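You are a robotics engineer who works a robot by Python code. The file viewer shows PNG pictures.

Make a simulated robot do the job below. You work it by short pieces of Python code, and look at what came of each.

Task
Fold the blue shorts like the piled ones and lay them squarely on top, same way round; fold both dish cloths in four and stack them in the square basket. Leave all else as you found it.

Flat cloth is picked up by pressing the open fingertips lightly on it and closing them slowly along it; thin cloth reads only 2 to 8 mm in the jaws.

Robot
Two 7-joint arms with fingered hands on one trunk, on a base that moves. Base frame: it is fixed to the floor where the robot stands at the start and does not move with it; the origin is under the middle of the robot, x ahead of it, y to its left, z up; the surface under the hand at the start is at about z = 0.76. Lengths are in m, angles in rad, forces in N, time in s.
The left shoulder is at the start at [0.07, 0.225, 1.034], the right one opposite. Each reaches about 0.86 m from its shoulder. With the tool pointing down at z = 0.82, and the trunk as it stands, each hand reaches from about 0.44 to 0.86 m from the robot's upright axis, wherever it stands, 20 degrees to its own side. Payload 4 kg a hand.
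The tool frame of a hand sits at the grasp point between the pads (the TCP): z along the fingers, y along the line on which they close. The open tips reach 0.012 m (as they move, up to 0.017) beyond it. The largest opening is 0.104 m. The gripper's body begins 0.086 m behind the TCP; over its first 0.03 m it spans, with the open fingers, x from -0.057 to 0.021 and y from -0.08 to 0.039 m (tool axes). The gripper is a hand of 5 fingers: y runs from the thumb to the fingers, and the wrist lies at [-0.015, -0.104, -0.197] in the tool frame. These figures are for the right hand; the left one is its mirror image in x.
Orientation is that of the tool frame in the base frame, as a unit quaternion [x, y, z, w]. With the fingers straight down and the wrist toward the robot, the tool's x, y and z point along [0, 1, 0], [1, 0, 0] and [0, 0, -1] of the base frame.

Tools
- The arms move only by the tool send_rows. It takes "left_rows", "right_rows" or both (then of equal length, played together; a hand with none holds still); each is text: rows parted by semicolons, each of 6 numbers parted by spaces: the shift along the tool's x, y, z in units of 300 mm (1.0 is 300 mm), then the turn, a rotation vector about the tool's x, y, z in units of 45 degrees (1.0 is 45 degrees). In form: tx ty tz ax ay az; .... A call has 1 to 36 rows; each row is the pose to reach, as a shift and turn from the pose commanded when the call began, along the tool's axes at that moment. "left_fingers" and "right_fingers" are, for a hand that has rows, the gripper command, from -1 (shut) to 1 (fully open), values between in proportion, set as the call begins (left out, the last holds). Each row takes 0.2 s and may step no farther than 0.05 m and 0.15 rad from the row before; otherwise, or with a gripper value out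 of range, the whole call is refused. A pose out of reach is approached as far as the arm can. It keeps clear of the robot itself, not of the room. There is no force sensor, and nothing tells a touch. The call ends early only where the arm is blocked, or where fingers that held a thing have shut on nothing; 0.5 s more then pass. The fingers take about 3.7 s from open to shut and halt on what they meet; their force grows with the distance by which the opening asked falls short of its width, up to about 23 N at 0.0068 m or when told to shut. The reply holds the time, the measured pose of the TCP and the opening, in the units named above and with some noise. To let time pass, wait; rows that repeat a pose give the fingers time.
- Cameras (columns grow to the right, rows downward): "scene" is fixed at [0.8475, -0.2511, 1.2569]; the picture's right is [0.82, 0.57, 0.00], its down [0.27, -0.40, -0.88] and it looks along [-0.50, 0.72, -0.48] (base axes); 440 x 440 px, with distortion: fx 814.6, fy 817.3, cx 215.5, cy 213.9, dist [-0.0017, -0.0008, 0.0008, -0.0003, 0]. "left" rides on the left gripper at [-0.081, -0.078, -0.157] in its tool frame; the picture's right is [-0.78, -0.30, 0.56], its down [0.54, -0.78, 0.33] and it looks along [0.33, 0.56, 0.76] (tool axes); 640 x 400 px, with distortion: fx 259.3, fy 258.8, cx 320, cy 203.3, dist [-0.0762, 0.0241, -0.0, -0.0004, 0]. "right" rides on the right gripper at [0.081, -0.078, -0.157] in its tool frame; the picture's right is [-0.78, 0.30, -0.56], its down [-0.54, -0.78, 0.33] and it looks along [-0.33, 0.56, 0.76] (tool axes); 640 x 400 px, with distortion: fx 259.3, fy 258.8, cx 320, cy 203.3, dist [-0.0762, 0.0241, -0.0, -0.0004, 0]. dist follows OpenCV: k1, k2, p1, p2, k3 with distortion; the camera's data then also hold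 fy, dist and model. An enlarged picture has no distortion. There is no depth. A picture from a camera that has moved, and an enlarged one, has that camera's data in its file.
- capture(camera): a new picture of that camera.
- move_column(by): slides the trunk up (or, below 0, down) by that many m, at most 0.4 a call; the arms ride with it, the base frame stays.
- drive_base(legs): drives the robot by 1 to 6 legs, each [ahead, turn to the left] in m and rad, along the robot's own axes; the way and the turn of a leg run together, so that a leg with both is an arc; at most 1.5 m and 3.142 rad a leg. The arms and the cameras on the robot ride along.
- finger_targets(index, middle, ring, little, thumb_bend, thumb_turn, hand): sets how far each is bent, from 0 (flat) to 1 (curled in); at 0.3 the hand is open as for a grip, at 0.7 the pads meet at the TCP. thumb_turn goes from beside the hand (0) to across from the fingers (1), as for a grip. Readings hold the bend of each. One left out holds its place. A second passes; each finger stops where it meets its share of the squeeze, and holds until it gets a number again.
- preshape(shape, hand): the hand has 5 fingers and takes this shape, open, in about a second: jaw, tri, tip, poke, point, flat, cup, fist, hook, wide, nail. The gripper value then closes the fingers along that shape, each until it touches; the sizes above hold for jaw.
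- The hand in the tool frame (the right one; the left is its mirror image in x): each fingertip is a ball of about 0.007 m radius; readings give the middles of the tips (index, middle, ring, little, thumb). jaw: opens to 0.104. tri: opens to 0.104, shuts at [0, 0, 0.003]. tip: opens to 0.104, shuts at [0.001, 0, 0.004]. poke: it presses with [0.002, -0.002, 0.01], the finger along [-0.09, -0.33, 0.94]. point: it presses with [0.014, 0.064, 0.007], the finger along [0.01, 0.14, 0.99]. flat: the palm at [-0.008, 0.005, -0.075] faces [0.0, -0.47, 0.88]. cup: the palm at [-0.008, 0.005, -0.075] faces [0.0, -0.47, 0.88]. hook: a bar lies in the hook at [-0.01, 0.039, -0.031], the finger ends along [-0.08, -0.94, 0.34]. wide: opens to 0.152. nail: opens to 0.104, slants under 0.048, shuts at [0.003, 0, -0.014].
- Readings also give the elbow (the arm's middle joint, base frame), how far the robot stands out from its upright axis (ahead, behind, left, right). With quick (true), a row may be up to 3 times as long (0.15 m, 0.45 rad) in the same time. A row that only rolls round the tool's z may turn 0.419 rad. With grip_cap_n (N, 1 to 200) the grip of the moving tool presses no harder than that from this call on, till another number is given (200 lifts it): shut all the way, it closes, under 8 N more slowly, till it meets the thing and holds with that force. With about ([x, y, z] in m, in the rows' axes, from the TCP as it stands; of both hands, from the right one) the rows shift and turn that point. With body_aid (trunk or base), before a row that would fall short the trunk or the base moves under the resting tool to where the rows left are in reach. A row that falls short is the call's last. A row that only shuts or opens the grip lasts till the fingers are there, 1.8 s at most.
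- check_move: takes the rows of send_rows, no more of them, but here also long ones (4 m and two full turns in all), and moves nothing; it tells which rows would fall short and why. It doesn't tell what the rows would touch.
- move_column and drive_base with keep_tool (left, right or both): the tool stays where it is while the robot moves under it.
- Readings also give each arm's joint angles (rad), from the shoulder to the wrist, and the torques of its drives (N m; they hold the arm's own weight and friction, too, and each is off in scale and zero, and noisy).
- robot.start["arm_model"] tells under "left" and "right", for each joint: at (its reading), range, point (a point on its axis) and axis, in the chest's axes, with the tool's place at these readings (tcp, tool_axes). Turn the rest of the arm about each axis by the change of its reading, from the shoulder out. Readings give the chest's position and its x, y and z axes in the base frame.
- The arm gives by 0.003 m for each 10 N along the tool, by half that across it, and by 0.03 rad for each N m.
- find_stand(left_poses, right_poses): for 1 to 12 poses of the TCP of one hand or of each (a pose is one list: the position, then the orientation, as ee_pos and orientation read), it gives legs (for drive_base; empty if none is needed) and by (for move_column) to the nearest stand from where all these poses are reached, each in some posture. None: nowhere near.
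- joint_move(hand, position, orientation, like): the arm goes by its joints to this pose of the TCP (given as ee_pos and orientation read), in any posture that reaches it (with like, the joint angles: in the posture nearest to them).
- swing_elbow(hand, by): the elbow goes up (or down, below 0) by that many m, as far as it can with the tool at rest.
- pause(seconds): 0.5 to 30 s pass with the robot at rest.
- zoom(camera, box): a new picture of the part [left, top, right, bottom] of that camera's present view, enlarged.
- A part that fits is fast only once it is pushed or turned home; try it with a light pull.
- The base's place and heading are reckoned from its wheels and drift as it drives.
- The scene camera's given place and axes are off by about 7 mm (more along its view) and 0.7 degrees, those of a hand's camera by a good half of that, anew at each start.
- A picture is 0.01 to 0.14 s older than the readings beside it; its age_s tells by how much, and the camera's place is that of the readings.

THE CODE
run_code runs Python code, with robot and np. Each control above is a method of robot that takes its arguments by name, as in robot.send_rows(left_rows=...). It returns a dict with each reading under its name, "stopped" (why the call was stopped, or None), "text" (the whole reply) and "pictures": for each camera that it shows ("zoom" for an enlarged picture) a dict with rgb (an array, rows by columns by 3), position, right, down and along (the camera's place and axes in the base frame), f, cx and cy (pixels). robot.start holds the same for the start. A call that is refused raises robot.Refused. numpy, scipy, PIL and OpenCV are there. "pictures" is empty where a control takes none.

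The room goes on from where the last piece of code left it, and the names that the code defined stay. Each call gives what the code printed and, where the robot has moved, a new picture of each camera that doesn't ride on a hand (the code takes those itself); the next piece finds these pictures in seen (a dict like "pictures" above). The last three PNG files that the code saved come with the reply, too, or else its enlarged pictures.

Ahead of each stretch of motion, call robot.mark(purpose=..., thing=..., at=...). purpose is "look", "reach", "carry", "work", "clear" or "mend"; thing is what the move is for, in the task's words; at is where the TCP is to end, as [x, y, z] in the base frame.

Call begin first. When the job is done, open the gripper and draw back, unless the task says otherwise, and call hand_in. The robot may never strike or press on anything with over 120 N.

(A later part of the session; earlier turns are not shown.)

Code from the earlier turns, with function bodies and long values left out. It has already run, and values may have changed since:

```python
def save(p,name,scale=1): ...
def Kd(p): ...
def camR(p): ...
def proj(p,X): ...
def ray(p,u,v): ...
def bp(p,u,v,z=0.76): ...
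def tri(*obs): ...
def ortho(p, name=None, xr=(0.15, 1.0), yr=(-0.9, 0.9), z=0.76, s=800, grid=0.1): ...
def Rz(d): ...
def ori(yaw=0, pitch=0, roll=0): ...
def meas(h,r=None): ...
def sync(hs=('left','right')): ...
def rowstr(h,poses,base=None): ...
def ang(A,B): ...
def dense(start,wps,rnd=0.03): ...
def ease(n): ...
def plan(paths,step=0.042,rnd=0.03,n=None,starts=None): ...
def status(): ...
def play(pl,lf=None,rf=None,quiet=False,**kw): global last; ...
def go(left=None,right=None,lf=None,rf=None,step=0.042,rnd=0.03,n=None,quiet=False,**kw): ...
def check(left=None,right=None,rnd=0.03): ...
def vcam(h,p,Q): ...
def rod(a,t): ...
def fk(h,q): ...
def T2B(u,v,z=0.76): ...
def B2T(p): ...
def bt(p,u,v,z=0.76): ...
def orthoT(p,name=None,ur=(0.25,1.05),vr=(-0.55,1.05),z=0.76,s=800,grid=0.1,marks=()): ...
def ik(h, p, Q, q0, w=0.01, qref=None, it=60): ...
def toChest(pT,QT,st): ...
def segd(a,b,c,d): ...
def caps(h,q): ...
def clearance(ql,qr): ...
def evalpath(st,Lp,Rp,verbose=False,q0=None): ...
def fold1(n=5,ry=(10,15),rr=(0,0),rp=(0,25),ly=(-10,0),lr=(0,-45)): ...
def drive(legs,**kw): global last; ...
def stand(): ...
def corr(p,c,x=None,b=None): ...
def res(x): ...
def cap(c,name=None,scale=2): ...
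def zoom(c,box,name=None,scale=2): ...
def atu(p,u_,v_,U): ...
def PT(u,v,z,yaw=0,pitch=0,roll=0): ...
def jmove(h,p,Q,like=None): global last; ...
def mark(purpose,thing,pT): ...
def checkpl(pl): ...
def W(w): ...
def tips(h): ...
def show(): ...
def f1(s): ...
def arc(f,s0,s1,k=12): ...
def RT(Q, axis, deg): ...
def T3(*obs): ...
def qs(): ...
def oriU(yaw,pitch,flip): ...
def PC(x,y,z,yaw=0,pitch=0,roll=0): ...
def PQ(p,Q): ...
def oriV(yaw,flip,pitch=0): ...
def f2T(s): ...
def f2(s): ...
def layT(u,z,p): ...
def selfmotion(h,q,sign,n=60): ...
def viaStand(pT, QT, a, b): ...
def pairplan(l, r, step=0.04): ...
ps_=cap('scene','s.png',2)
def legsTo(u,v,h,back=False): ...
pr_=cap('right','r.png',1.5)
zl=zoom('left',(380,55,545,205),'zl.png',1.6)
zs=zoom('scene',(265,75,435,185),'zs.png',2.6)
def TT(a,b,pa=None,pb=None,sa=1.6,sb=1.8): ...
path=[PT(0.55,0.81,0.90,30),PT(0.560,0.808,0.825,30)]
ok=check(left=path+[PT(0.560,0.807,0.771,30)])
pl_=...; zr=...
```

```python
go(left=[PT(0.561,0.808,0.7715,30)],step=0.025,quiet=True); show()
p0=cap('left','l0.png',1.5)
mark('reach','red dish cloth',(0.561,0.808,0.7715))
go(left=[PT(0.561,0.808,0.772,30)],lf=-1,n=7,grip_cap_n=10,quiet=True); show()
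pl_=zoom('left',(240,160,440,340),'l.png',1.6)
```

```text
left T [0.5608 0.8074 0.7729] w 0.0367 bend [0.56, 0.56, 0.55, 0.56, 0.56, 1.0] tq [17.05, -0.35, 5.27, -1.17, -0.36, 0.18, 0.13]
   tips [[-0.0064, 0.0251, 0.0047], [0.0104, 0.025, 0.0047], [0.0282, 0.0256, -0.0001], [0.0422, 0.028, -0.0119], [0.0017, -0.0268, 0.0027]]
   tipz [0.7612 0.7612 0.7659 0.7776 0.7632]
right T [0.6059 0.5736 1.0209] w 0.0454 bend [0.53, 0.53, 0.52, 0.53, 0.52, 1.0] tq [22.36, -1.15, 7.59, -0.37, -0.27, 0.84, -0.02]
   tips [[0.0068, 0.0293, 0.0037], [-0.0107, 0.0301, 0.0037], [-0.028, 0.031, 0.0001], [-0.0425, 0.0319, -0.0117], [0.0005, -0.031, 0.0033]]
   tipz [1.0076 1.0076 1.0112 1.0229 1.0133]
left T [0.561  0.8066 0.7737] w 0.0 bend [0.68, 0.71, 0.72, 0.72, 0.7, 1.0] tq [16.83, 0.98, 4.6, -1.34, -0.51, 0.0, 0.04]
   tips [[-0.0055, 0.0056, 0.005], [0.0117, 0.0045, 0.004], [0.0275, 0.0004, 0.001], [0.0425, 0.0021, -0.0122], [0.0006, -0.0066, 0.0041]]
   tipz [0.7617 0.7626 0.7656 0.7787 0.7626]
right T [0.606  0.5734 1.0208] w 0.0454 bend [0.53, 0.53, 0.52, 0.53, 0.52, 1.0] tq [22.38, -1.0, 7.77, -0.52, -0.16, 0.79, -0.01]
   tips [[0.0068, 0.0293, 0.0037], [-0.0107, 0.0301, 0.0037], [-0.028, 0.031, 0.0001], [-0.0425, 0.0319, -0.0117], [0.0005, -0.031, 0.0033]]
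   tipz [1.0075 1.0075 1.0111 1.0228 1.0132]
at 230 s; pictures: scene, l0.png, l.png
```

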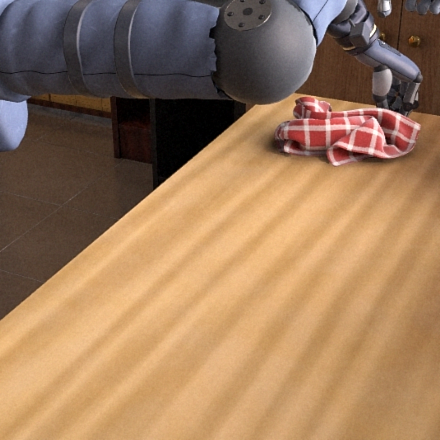

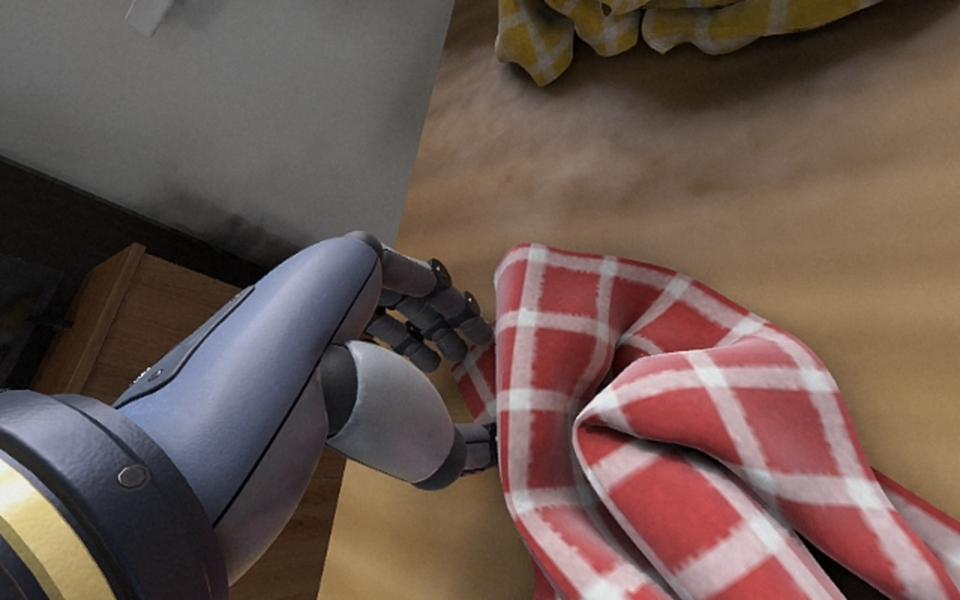

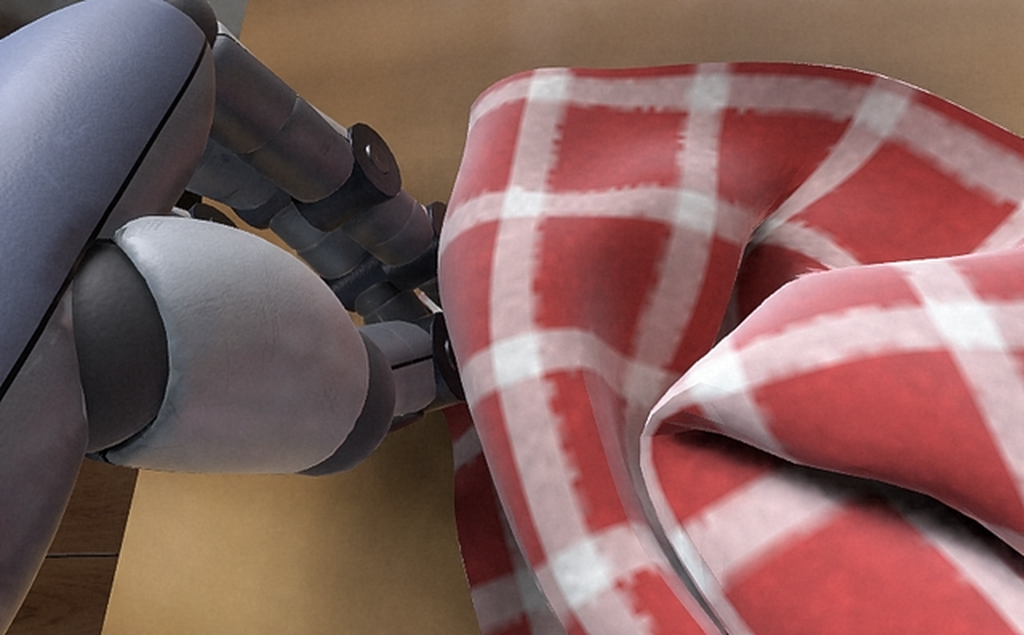

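```python
mark('work','red dish cloth',(0.52,0.85,0.90))
go(left=[PT(0.56,0.815,0.81,30),PT(0.52,0.85,0.90,22)],step=0.03,rnd=0.03)
pl_=cap('left','l.png',1.5); zr=zoom('right',(40,20,300,230),'zr.png',1.8); zs=zoom('scene',(240,0,440,200),'zs.png',2)
```

```text
left [0.3816 0.9195 0.8999] err mm [-0.6 -0.7 -0.1] ang 0.006 w 0.0 q [1.831, 0.482, -1.798, 1.316, 1.456, -0.983, 0.637] elb [-0.026, 0.855, 1.105]
right [0.5101 0.6609 1.0205] err mm [-0.4  0.2  0.1] ang 0.002 w 0.0454 q [1.637, 0.654, -1.045, 1.539, 1.396, -1.62, 0.346] elb [0.525, 0.313, 1.059]
t 232.1 base [-0.0101, 0.3428, 0.821] chest [-0.0095, 0.3443, 1.0312] stopped None
at 232 s; pictures: scene, l.png, zr.png, zs.png
```

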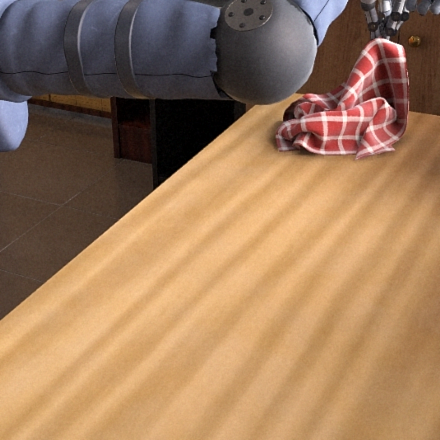

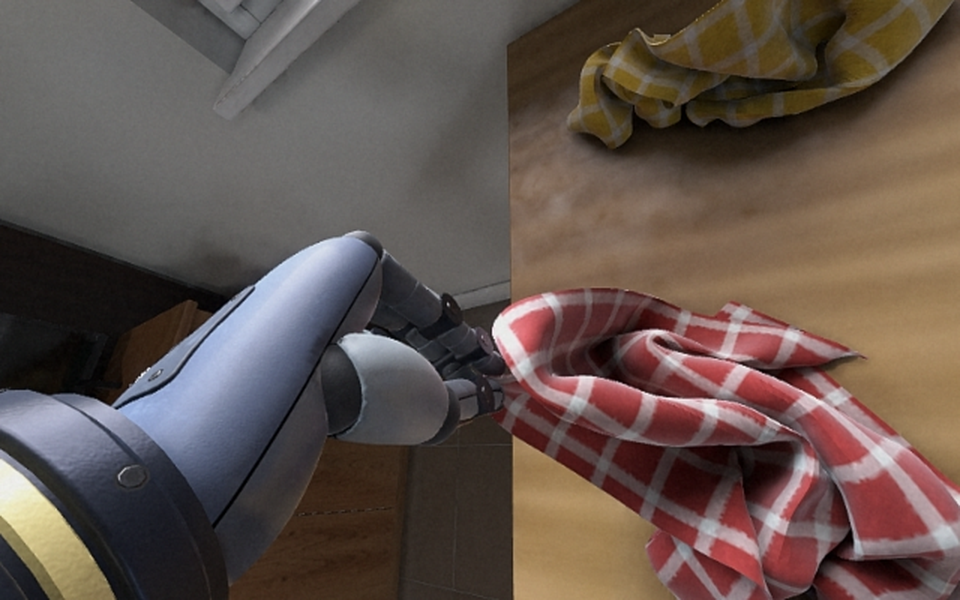

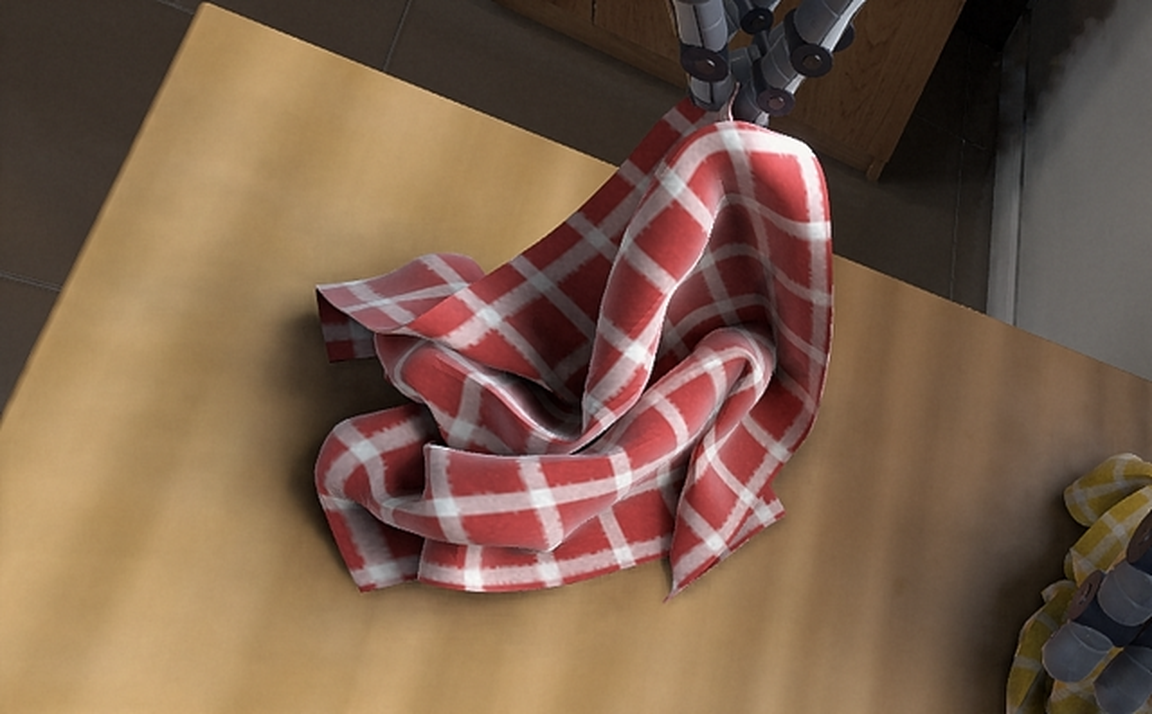

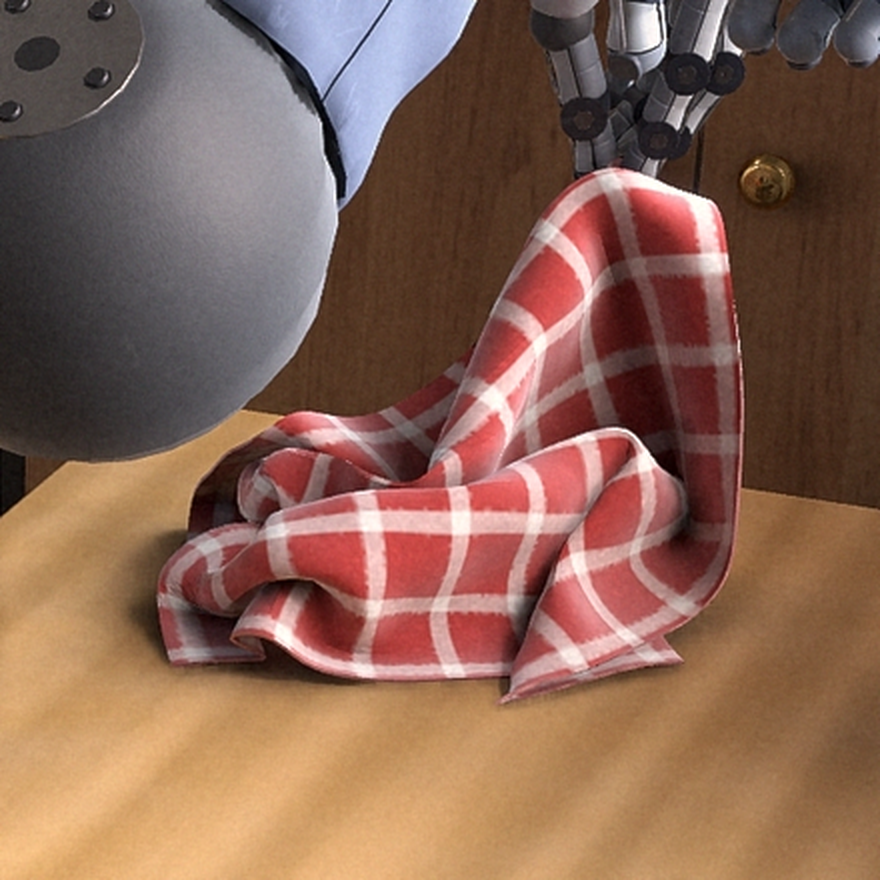

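```python
mark('work','red dish cloth',(0.52,0.85,1.0))
go(left=[PT(0.52,0.85,1.0,15)],step=0.03)
pl_=cap('left','l.png',1.5); zr=zoom('right',(20,0,320,230),'zr.png',1.8); zs=zoom('scene',(240,0,440,200),'zs.png',2)
```

```text
left [0.382  0.9201 0.9997] err mm [-0.2 -0.1 -0.3] ang 0.002 w 0.0 q [1.936, 0.443, -1.689, 1.161, 1.651, -1.127, 0.347] elb [-0.021, 0.843, 1.14]
right [0.5104 0.6607 1.0203] err mm [-0.1  0.  -0.1] ang 0.003 w 0.0454 q [1.634, 0.654, -1.045, 1.541, 1.395, -1.618, 0.347] elb [0.525, 0.312, 1.06]
t 233.7 base [-0.0101, 0.3428, 0.821] chest [-0.0092, 0.3442, 1.0326] stopped None
at 234 s; pictures: scene, l.png, zr.png, zs.png
```

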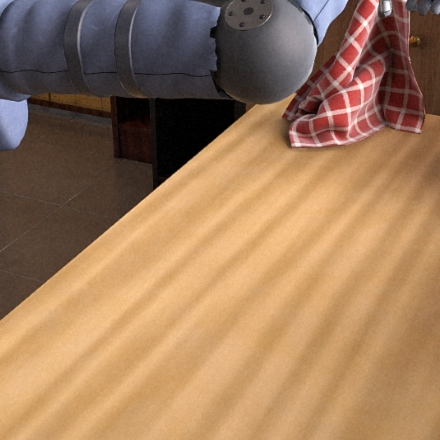

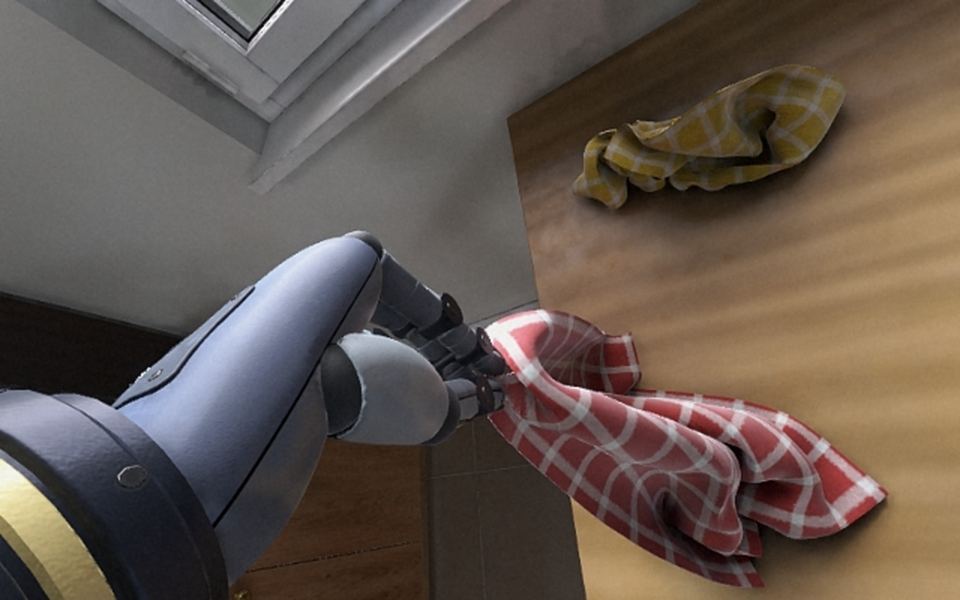

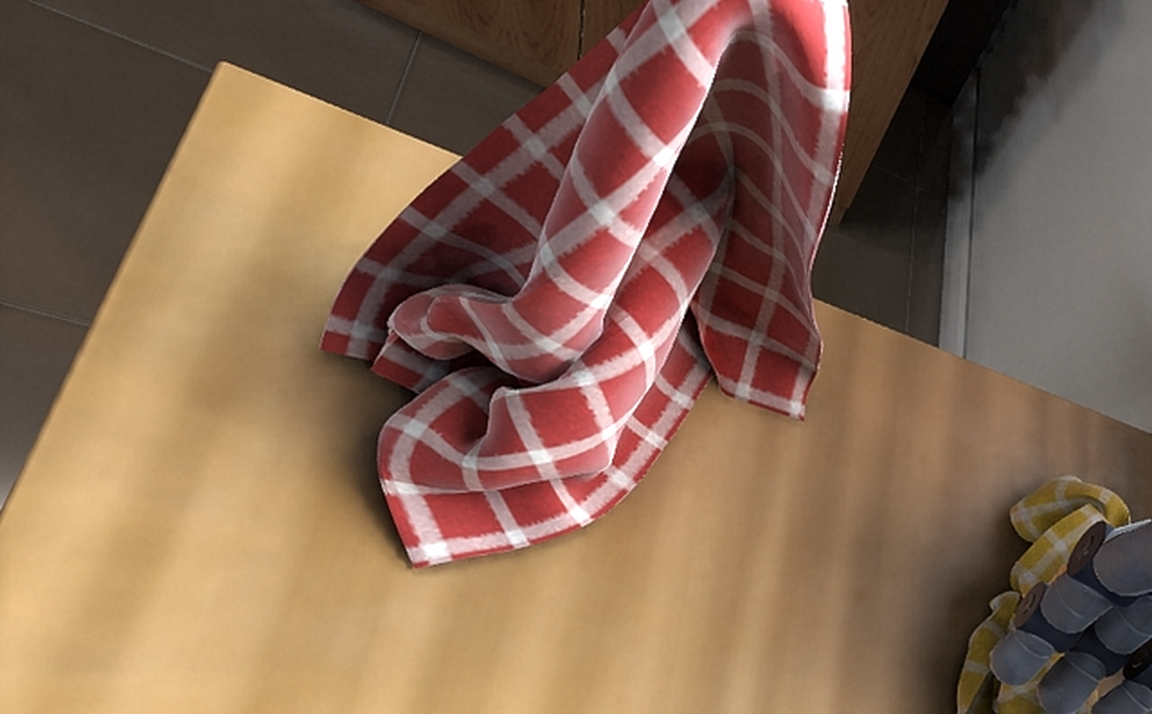

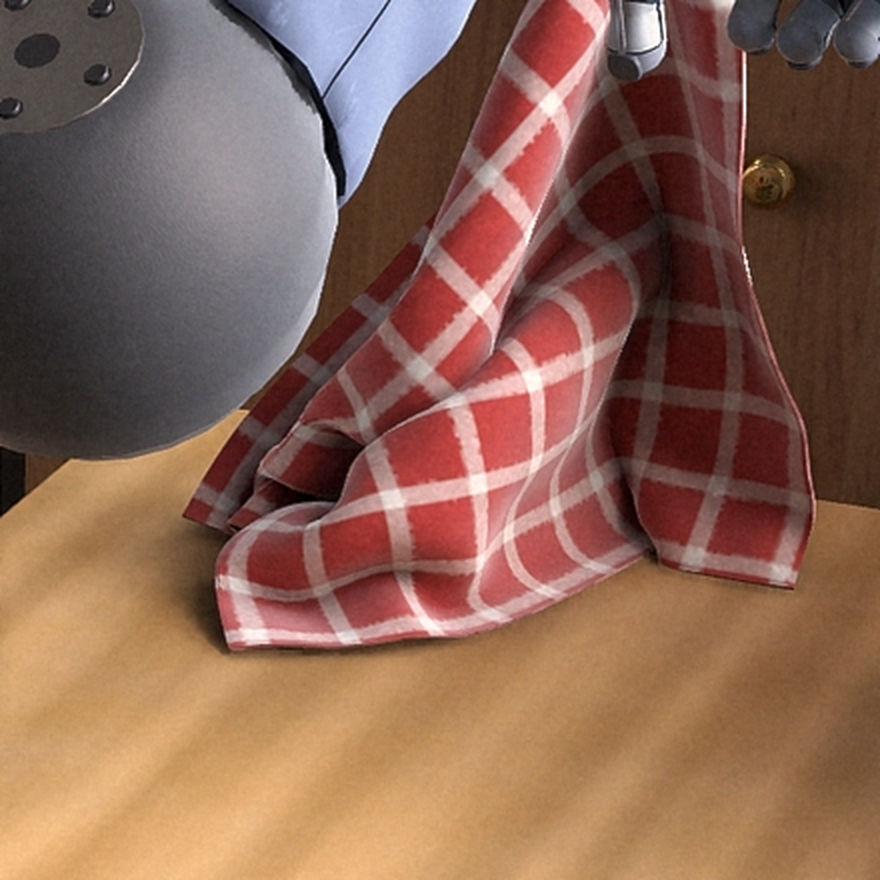

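```python
zl=zoom('left',(320,180,600,400),'zl.png',1.8)
for nm,a,b in [('A',(805,420),(795,588)),('Across',(795,405),(785,572)),('A1',(743,388),(712,562)),('Aup1',(810,360),(805,500)),('C',(412,567),(230,650)),('D',(320,350),(183,516))]:
    print(nm,T3((zr,a[0]/1.8,a[1]/1.8),(zs,b[0]/2,b[1]/2)))
print('A',T3((zr,805/1.8,420/1.8),(pl_,630/1.5,334/1.5)),'C',T3((zr,412/1.8,567/1.8),(pl_,887/1.5,494/1.5)),'D',T3((zr,320/1.8,350/1.8),(pl_,763/1.5,586/1.5)))
```

```text
A (array([0.6044, 0.8154, 0.7637]), np.float64(0.0029))
Across (array([0.598 , 0.823 , 0.7654]), np.float64(0.004))
A1 (array([0.5694, 0.8256, 0.7629]), np.float64(0.006))
Aup1 (array([0.5987, 0.8432, 0.7856]), np.float64(0.0036))
C (array([0.4413, 0.6765, 0.7668]), np.float64(0.004))
D (array([0.3904, 0.7663, 0.7742]), np.float64(0.0041))
A (array([0.6023, 0.8155, 0.7609]), np.float64(0.0)) C (array([0.438 , 0.6759, 0.7656]), np.float64(0.0007)) D (array([0.3852, 0.7679, 0.7696]), np.float64(0.0003))
at 234 s; pictures: zl.png
```

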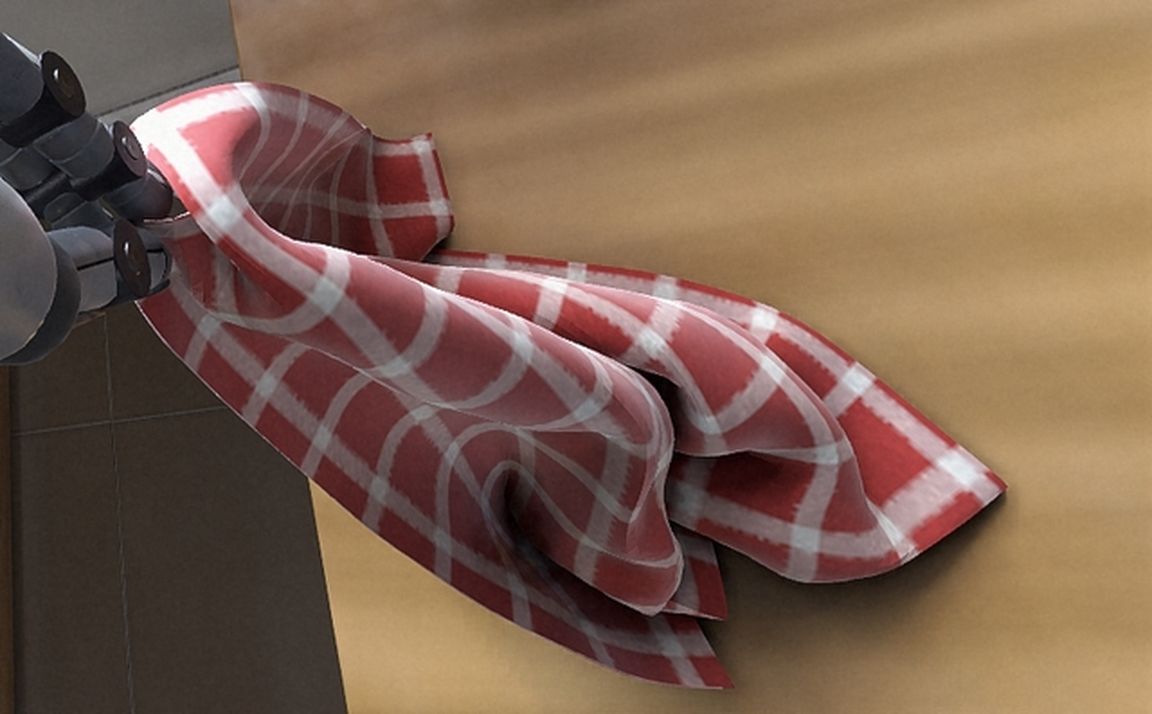

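```python
print('cabinet',bt(pr_,385/1.5,100/1.5,0.0),bt(pr_,200/1.5,20/1.5,0.0))
st=stand()
def TP(u,v,z,yaw=0,pitch=0,roll=0): return (np.array([u,v,z]),ori(yaw,pitch,roll))
print(evalpath(st,[TP(0.52,0.85,1.0,15),TP(0.49,1.0,0.91,5),TP(0.49,1.0,0.91,5)],[TP(0.607,0.574,1.02,67),TP(0.59,0.80,0.88,40),TP(0.585,0.83,0.772,40)],True,qs()))
```

```text
cabinet [0.7892 1.7584 0.    ] [0.1738 1.7604 0.    ]
[ 1.84  0.45 -1.51  1.16  1.51 -1.22  0.35] [ 1.75  0.76 -1.26  1.62  1.49 -1.4   0.38] 0.000 0.000 clr 0.162 0.313
[ 1.6   0.45 -1.28  0.65  1.6  -1.18 -0.42] [ 1.61  0.05 -1.48  0.95  1.04 -1.26  0.92] 0.000 0.000 clr 0.060 0.266
[ 1.58  0.44 -1.2   0.65  1.53 -1.2  -0.42] [ 1.42 -0.09 -1.47  0.72  0.89 -1.09  0.9 ] 0.000 0.000 clr 0.100 0.239
[0.    0.06  0.239 0.653]
at 234 s; pictures: none, as the robot has not moved
```

```python
mark('reach','red dish cloth',(0.60,0.76,0.90))
Lp=[PT(0.505,0.93,0.965,10),PT(0.49,1.0,0.915,5)]; Rp=[PT(0.61,0.66,0.97,52),PT(0.61,0.755,0.89,38)]
ok=check(left=Lp,right=Rp)
if 'every row is in reach' in ok['text']:
    go(left=Lp,right=Rp,rf=W(0.038),step=0.035)
    pl_=cap('left','l.png',1.5); pr_=cap('right','r.png',1.5); zs=zoom('scene',(240,0,440,200),'zs.png',2)
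```

```text
every row is in reach
left fingertips at the last pose, as now bent (base frame): [[0.337, 1.059, 0.909], [0.331, 1.075, 0.91], [0.323, 1.091, 0.913], [0.321, 1.106, 0.926], [0.322, 1.063, 0.91]]
right fingertips at the last pose, as now bent (base frame): [[0.501, 0.866, 0.885], [0.514, 0.855, 0.886], [0.527, 0.844, 0.89], [0.538, 0.835, 0.902], [0.464, 0.818, 0.887]]
left [0.3295 1.0631 0.914 ] err mm [ 0.1 -0.7 -1. ] ang 0.007 w 0.0 q [1.693, 0.454, -1.548, 0.646, 1.836, -1.112, -0.426] elb [-0.012, 0.8571, 1.07]
right [0.4857 0.8403 0.8893] err mm [-0.1  0.  -0.7] ang 0.006 w 0.0371 q [1.506, 0.183, -1.264, 1.136, 0.873, -1.41, 0.902] elb [0.456, 0.453, 1.017]
t 236.5 base [-0.0101, 0.3428, 0.821] chest [-0.0093, 0.3445, 1.0325] stopped None
at 237 s; pictures: scene, l.png, r.png, zs.png
```

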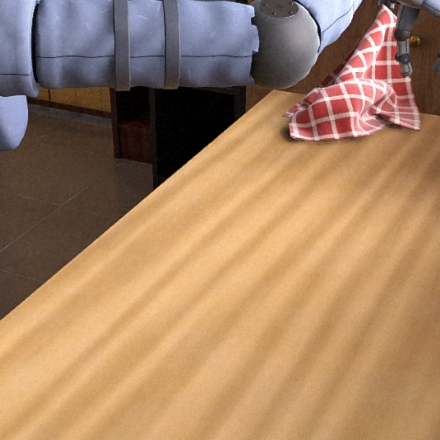

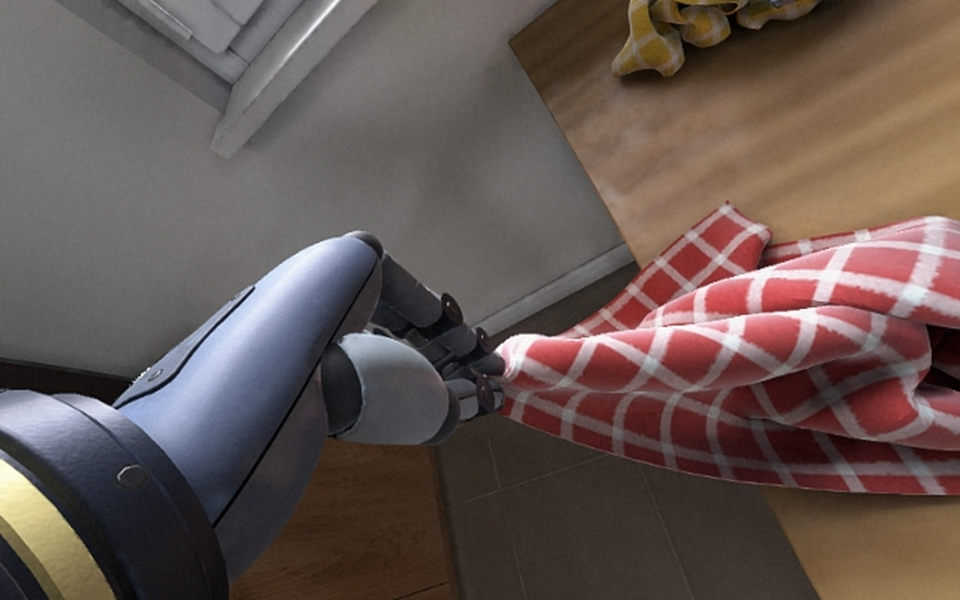

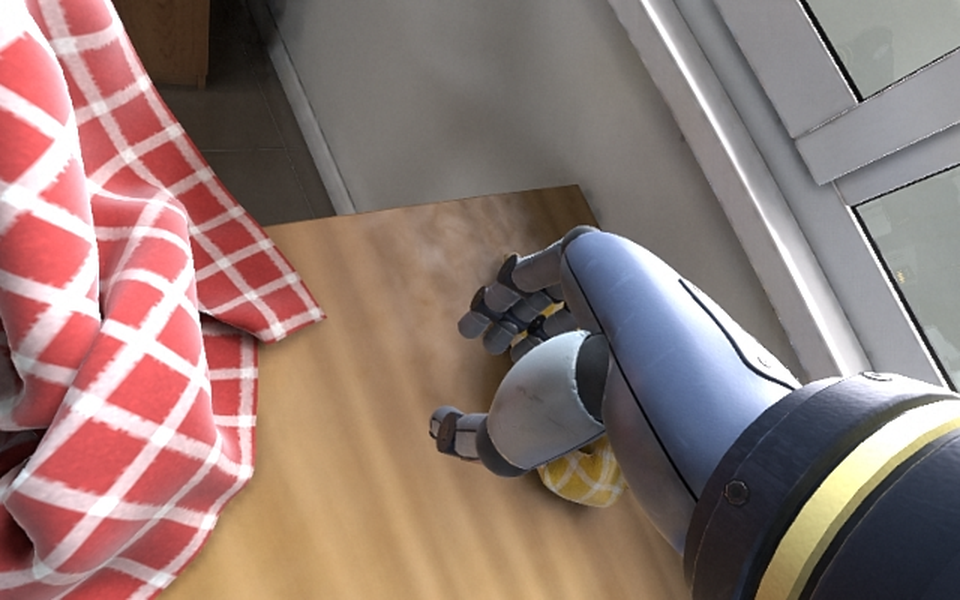

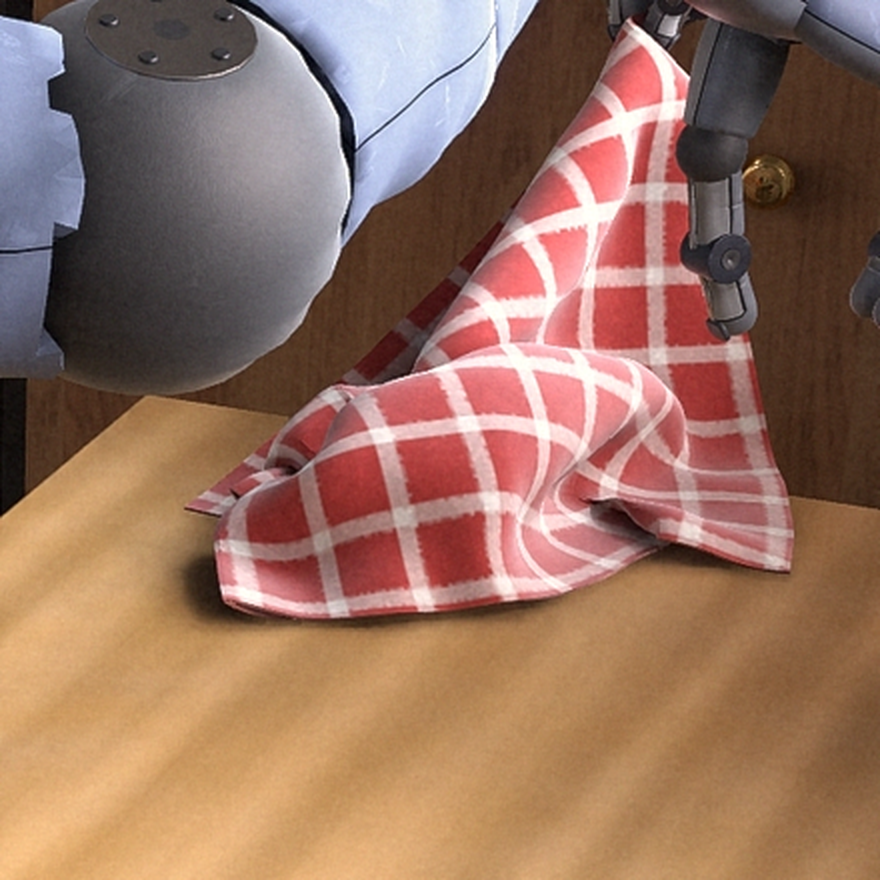

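```python
def T2(a,b,s=1.5): return T3((pl_,a[0]/s,a[1]/s),(pr_,b[0]/s,b[1]/s))
for nm,a,b in [('A',(728,201),(327,318)),('x0',(729,210),(315,313)),('AB1',(693,235),(290,278)),('AB2',(662,262),(262,243)),('AB3',(632,290),(238,210)),('AC1',(763,232),(276,330)),('in11',(722,258),(250,293))]:
    print(nm,T2(a,b))
zr=zoom('right',(110,120,270,260),'zr.png',1.6)
```

```text
A (array([0.5961, 0.8292, 0.7668]), np.float64(0.0003))
x0 (array([0.5872, 0.8339, 0.771 ]), np.float64(0.0006))
AB1 (array([0.5817, 0.8642, 0.7705]), np.float64(0.0006))
AB2 (array([0.5727, 0.8939, 0.7712]), np.float64(0.0007))
AB3 (array([0.5666, 0.9246, 0.7648]), np.float64(0.0002))
AC1 (array([0.5559, 0.8281, 0.7787]), np.float64(0.0019))
in11 (array([0.5517, 0.8582, 0.776 ]), np.float64(0.0003))
at 237 s; pictures: zr.png
```

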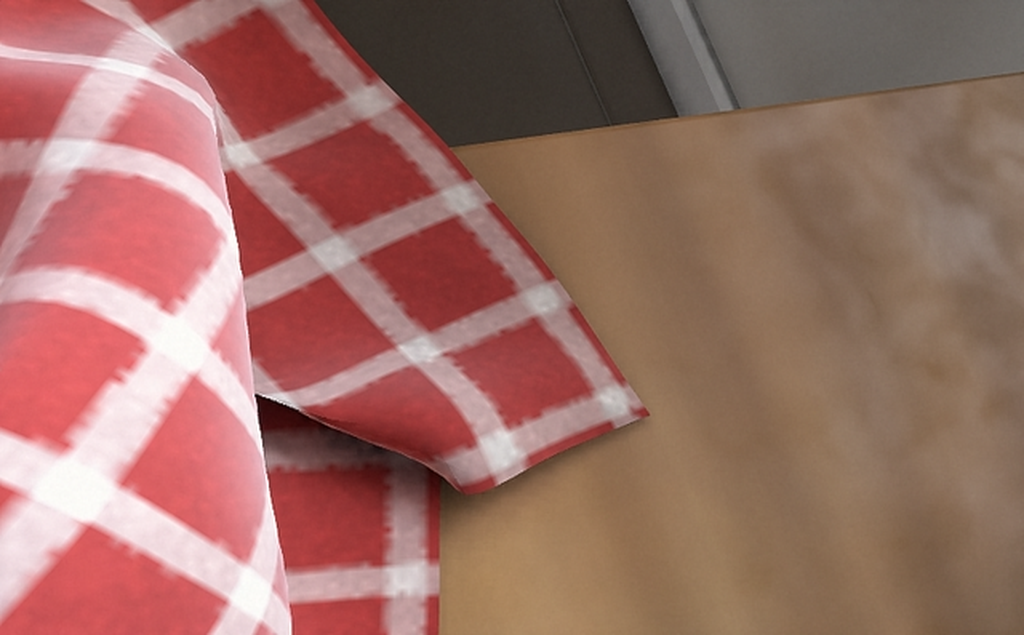

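```python
g=(0.577,0.850)
print(evalpath(stand(),[TP(0.49,1.0,0.915,5)]*3,[TP(0.595,0.81,0.85,32),TP(*g,0.81,29),TP(*g,0.772,29)],True,qs()))
Rp=[PT(g[0]+0.002,g[1]-0.004,0.815,29),PT(*g,0.7715,29)]
ok=check(right=Rp)
if 'every row is in reach' in ok['text']:
    mark('reach','red dish cloth',(*g,0.7715))
    go(right=Rp,step=0.03,rnd=0.02,quiet=True); show()
    p0=zoom('right',(200,160,400,340),'r0.png',1.6)
    go(right=[PT(*g,0.772,29)],rf=-1,n=7,grip_cap_n=10,quiet=True); show()
    pr_=zoom('right',(200,160,400,340),'r.png',1.6); pl_=cap('left','l.png',1.5)
```

```text
[ 1.63  0.45 -1.35  0.65  1.65 -1.17 -0.42] [ 1.52 -0.03 -1.39  0.83  0.87 -1.3   1.01] 0.000 0.000 clr 0.060 0.252
[ 1.6   0.44 -1.24  0.65  1.56 -1.2  -0.42] [ 1.5  -0.27 -1.48  0.46  0.91 -1.17  1.  ] 0.000 0.000 clr 0.053 0.208
[ 1.58  0.43 -1.18  0.65  1.51 -1.22 -0.42] [ 1.44 -0.28 -1.5   0.42  0.89 -1.11  1.01] 0.000 0.001 clr 0.066 0.204
[0.001 0.053 0.204 0.424]
every row is in reach
right fingertips at the last pose, as now bent (base frame): [[0.455, 0.95, 0.767], [0.465, 0.936, 0.767], [0.477, 0.923, 0.771], [0.487, 0.914, 0.783], [0.417, 0.912, 0.768]]
left T [0.4891 0.9989 0.9149] w 0.0 bend [0.68, 0.71, 0.72, 0.72, 0.7, 1.0] tq [19.88, 0.12, 4.13, -0.04, 0.2, 0.63, 0.11]
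   tips [[-0.0055, 0.0056, 0.005], [0.0117, 0.0045, 0.004], [0.0275, 0.0004, 0.001], [0.0425, 0.0021, -0.0122], [0.0006, -0.0066, 0.0041]]
   tipz [0.9029 0.9038 0.9068 0.9199 0.9038]
right T [0.5764 0.8495 0.7738] w 0.0372 bend [0.56, 0.56, 0.55, 0.55, 0.55, 1.0] tq [22.65, -1.08, 2.62, 0.09, -0.29, 0.47, 0.01]
   tips [[0.0058, 0.0263, 0.0048], [-0.0107, 0.0263, 0.0033], [-0.0271, 0.0258, -0.0004], [-0.0426, 0.029, -0.0114], [-0.0002, -0.025, 0.0031]]
   tipz [0.7619 0.7635 0.7672 0.7782 0.7637]
left T [0.4892 0.9988 0.9148] w 0.0 bend [0.68, 0.71, 0.72, 0.72, 0.7, 1.0] tq [20.08, 0.15, 4.27, -0.03, 0.24, 0.54, 0.06]
   tips [[-0.0055, 0.0056, 0.005], [0.0117, 0.0045, 0.004], [0.0275, 0.0004, 0.001], [0.0425, 0.0021, -0.0122], [0.0006, -0.0066, 0.0041]]
   tipz [0.9028 0.9037 0.9067 0.9198 0.9037]
right T [0.5761 0.85   0.7745] w 0.0 bend [0.7, 0.7, 0.72, 0.72, 0.69, 1.0] tq [22.0, -0.91, 2.65, -0.08, -0.27, 0.24, -0.03]
   tips [[0.0064, 0.0037, 0.0049], [-0.0112, 0.0031, 0.0049], [-0.0283, -0.001, -0.0008], [-0.0434, 0.0021, -0.0121], [0.001, -0.0113, 0.0037]]
   tipz [0.7626 0.7626 0.7684 0.7797 0.7638]
at 242 s; pictures: scene, r0.png, r.png, l.png
```

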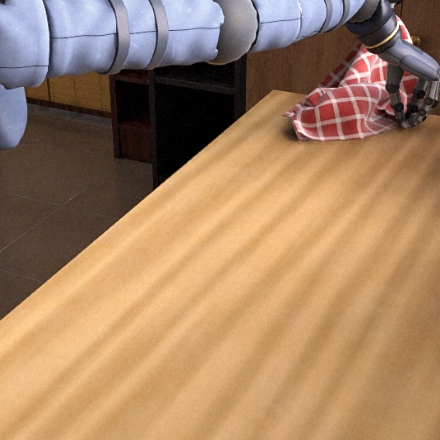

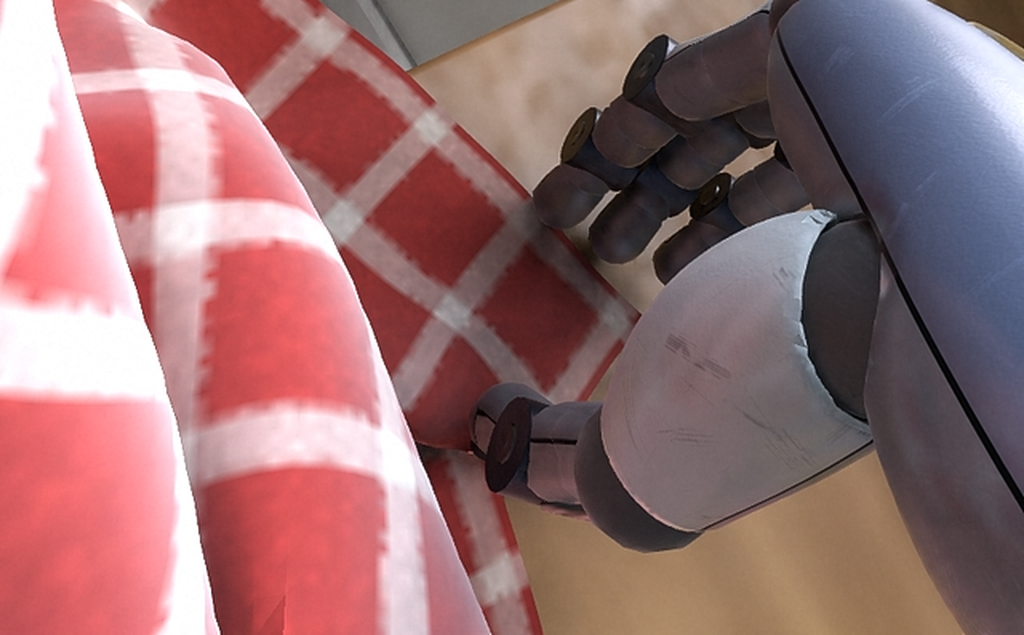

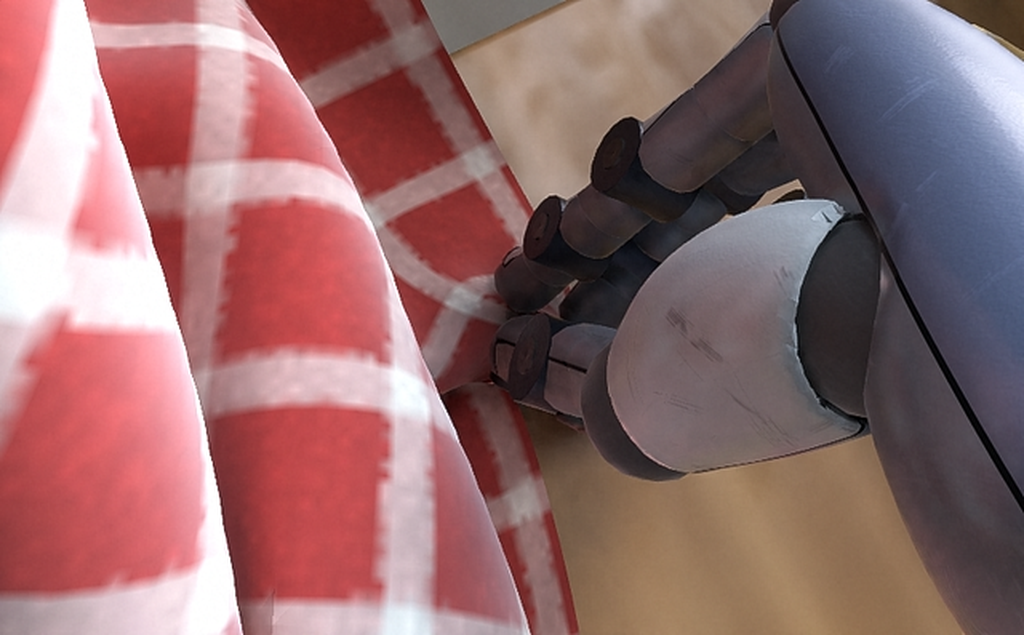

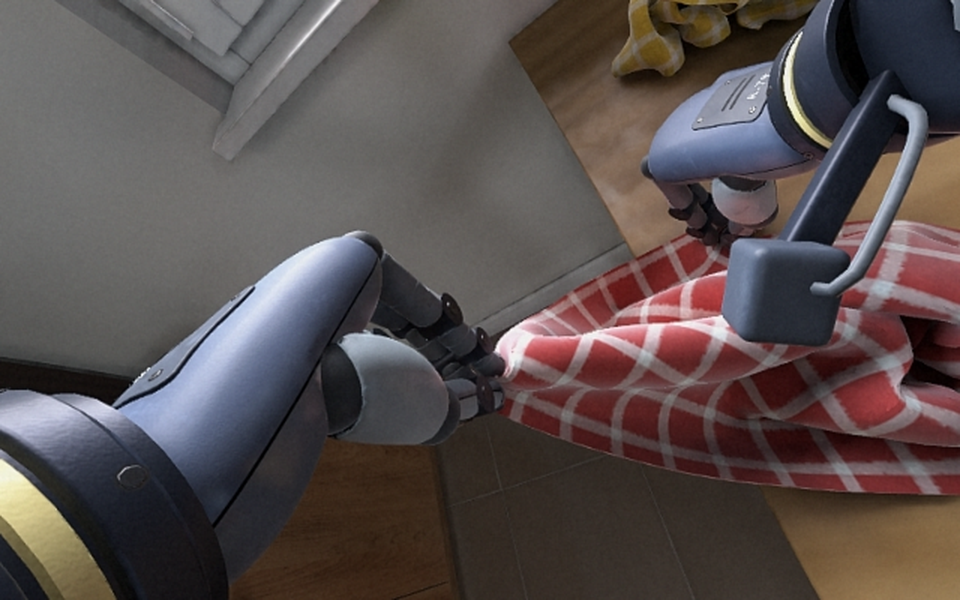

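```python
mark('work','red dish cloth',(0.585,0.76,0.92))
Lp=[PT(0.485,0.99,0.93,6),PT(0.44,0.94,0.97,12)]; Rp=[PT(0.577,0.845,0.81,30),PT(0.575,0.77,0.92,42)]
print(evalpath(stand(),[TP(0.485,0.99,0.93,6),TP(0.44,0.94,0.97,12)],[TP(0.577,0.845,0.81,30),TP(0.575,0.77,0.92,42)],True,qs()))
pl=pairplan(Lp,Rp,0.03); ok=checkpl(pl)
if 'every row is in reach' in ok['text']:
    play(pl)
    pl_=cap('left','l.png',1.5); pr_=cap('right','r.png',1.5); zs=zoom('scene',(240,0,440,200),'zs.png',2)
```

```text
[ 1.65  0.49 -1.37  0.75  1.64 -1.17 -0.33] [ 1.49 -0.22 -1.47  0.54  0.9  -1.18  1.01] 0.000 0.000 clr 0.062 0.216
[ 1.7   0.7  -1.36  1.24  1.51 -1.24  0.09] [ 1.66  0.16 -1.44  1.15  1.08 -1.34  0.95] 0.000 0.000 clr 0.057 0.282
[0.    0.057 0.216 0.537]
every row is in reach
left fingertips at the last pose, as now bent (base frame): [[0.297, 0.993, 0.964], [0.289, 1.008, 0.965], [0.279, 1.023, 0.968], [0.276, 1.038, 0.981], [0.282, 0.995, 0.965]]
right fingertips at the last pose, as now bent (base frame): [[0.445, 0.857, 0.915], [0.459, 0.846, 0.914], [0.47, 0.831, 0.919], [0.483, 0.824, 0.932], [0.441, 0.842, 0.915]]
left [0.2894 0.9965 0.9694] err mm [ 0.1 -0.3 -0.6] ang 0.005 w 0.0 q [1.876, 0.707, -1.662, 1.236, 1.703, -1.108, 0.084] elb [-0.1, 0.869, 1.109]
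right [0.4487 0.8499 0.9195] err mm [-0.2  0.2 -0.5] ang 0.002 w 0.0 q [1.635, 0.157, -1.393, 1.154, 1.035, -1.377, 0.932] elb [0.45, 0.46, 1.056]
t 244.2 base [-0.0101, 0.3428, 0.821] chest [-0.0094, 0.3445, 1.0316] stopped None
at 245 s; pictures: scene, l.png, r.png, zs.png
```

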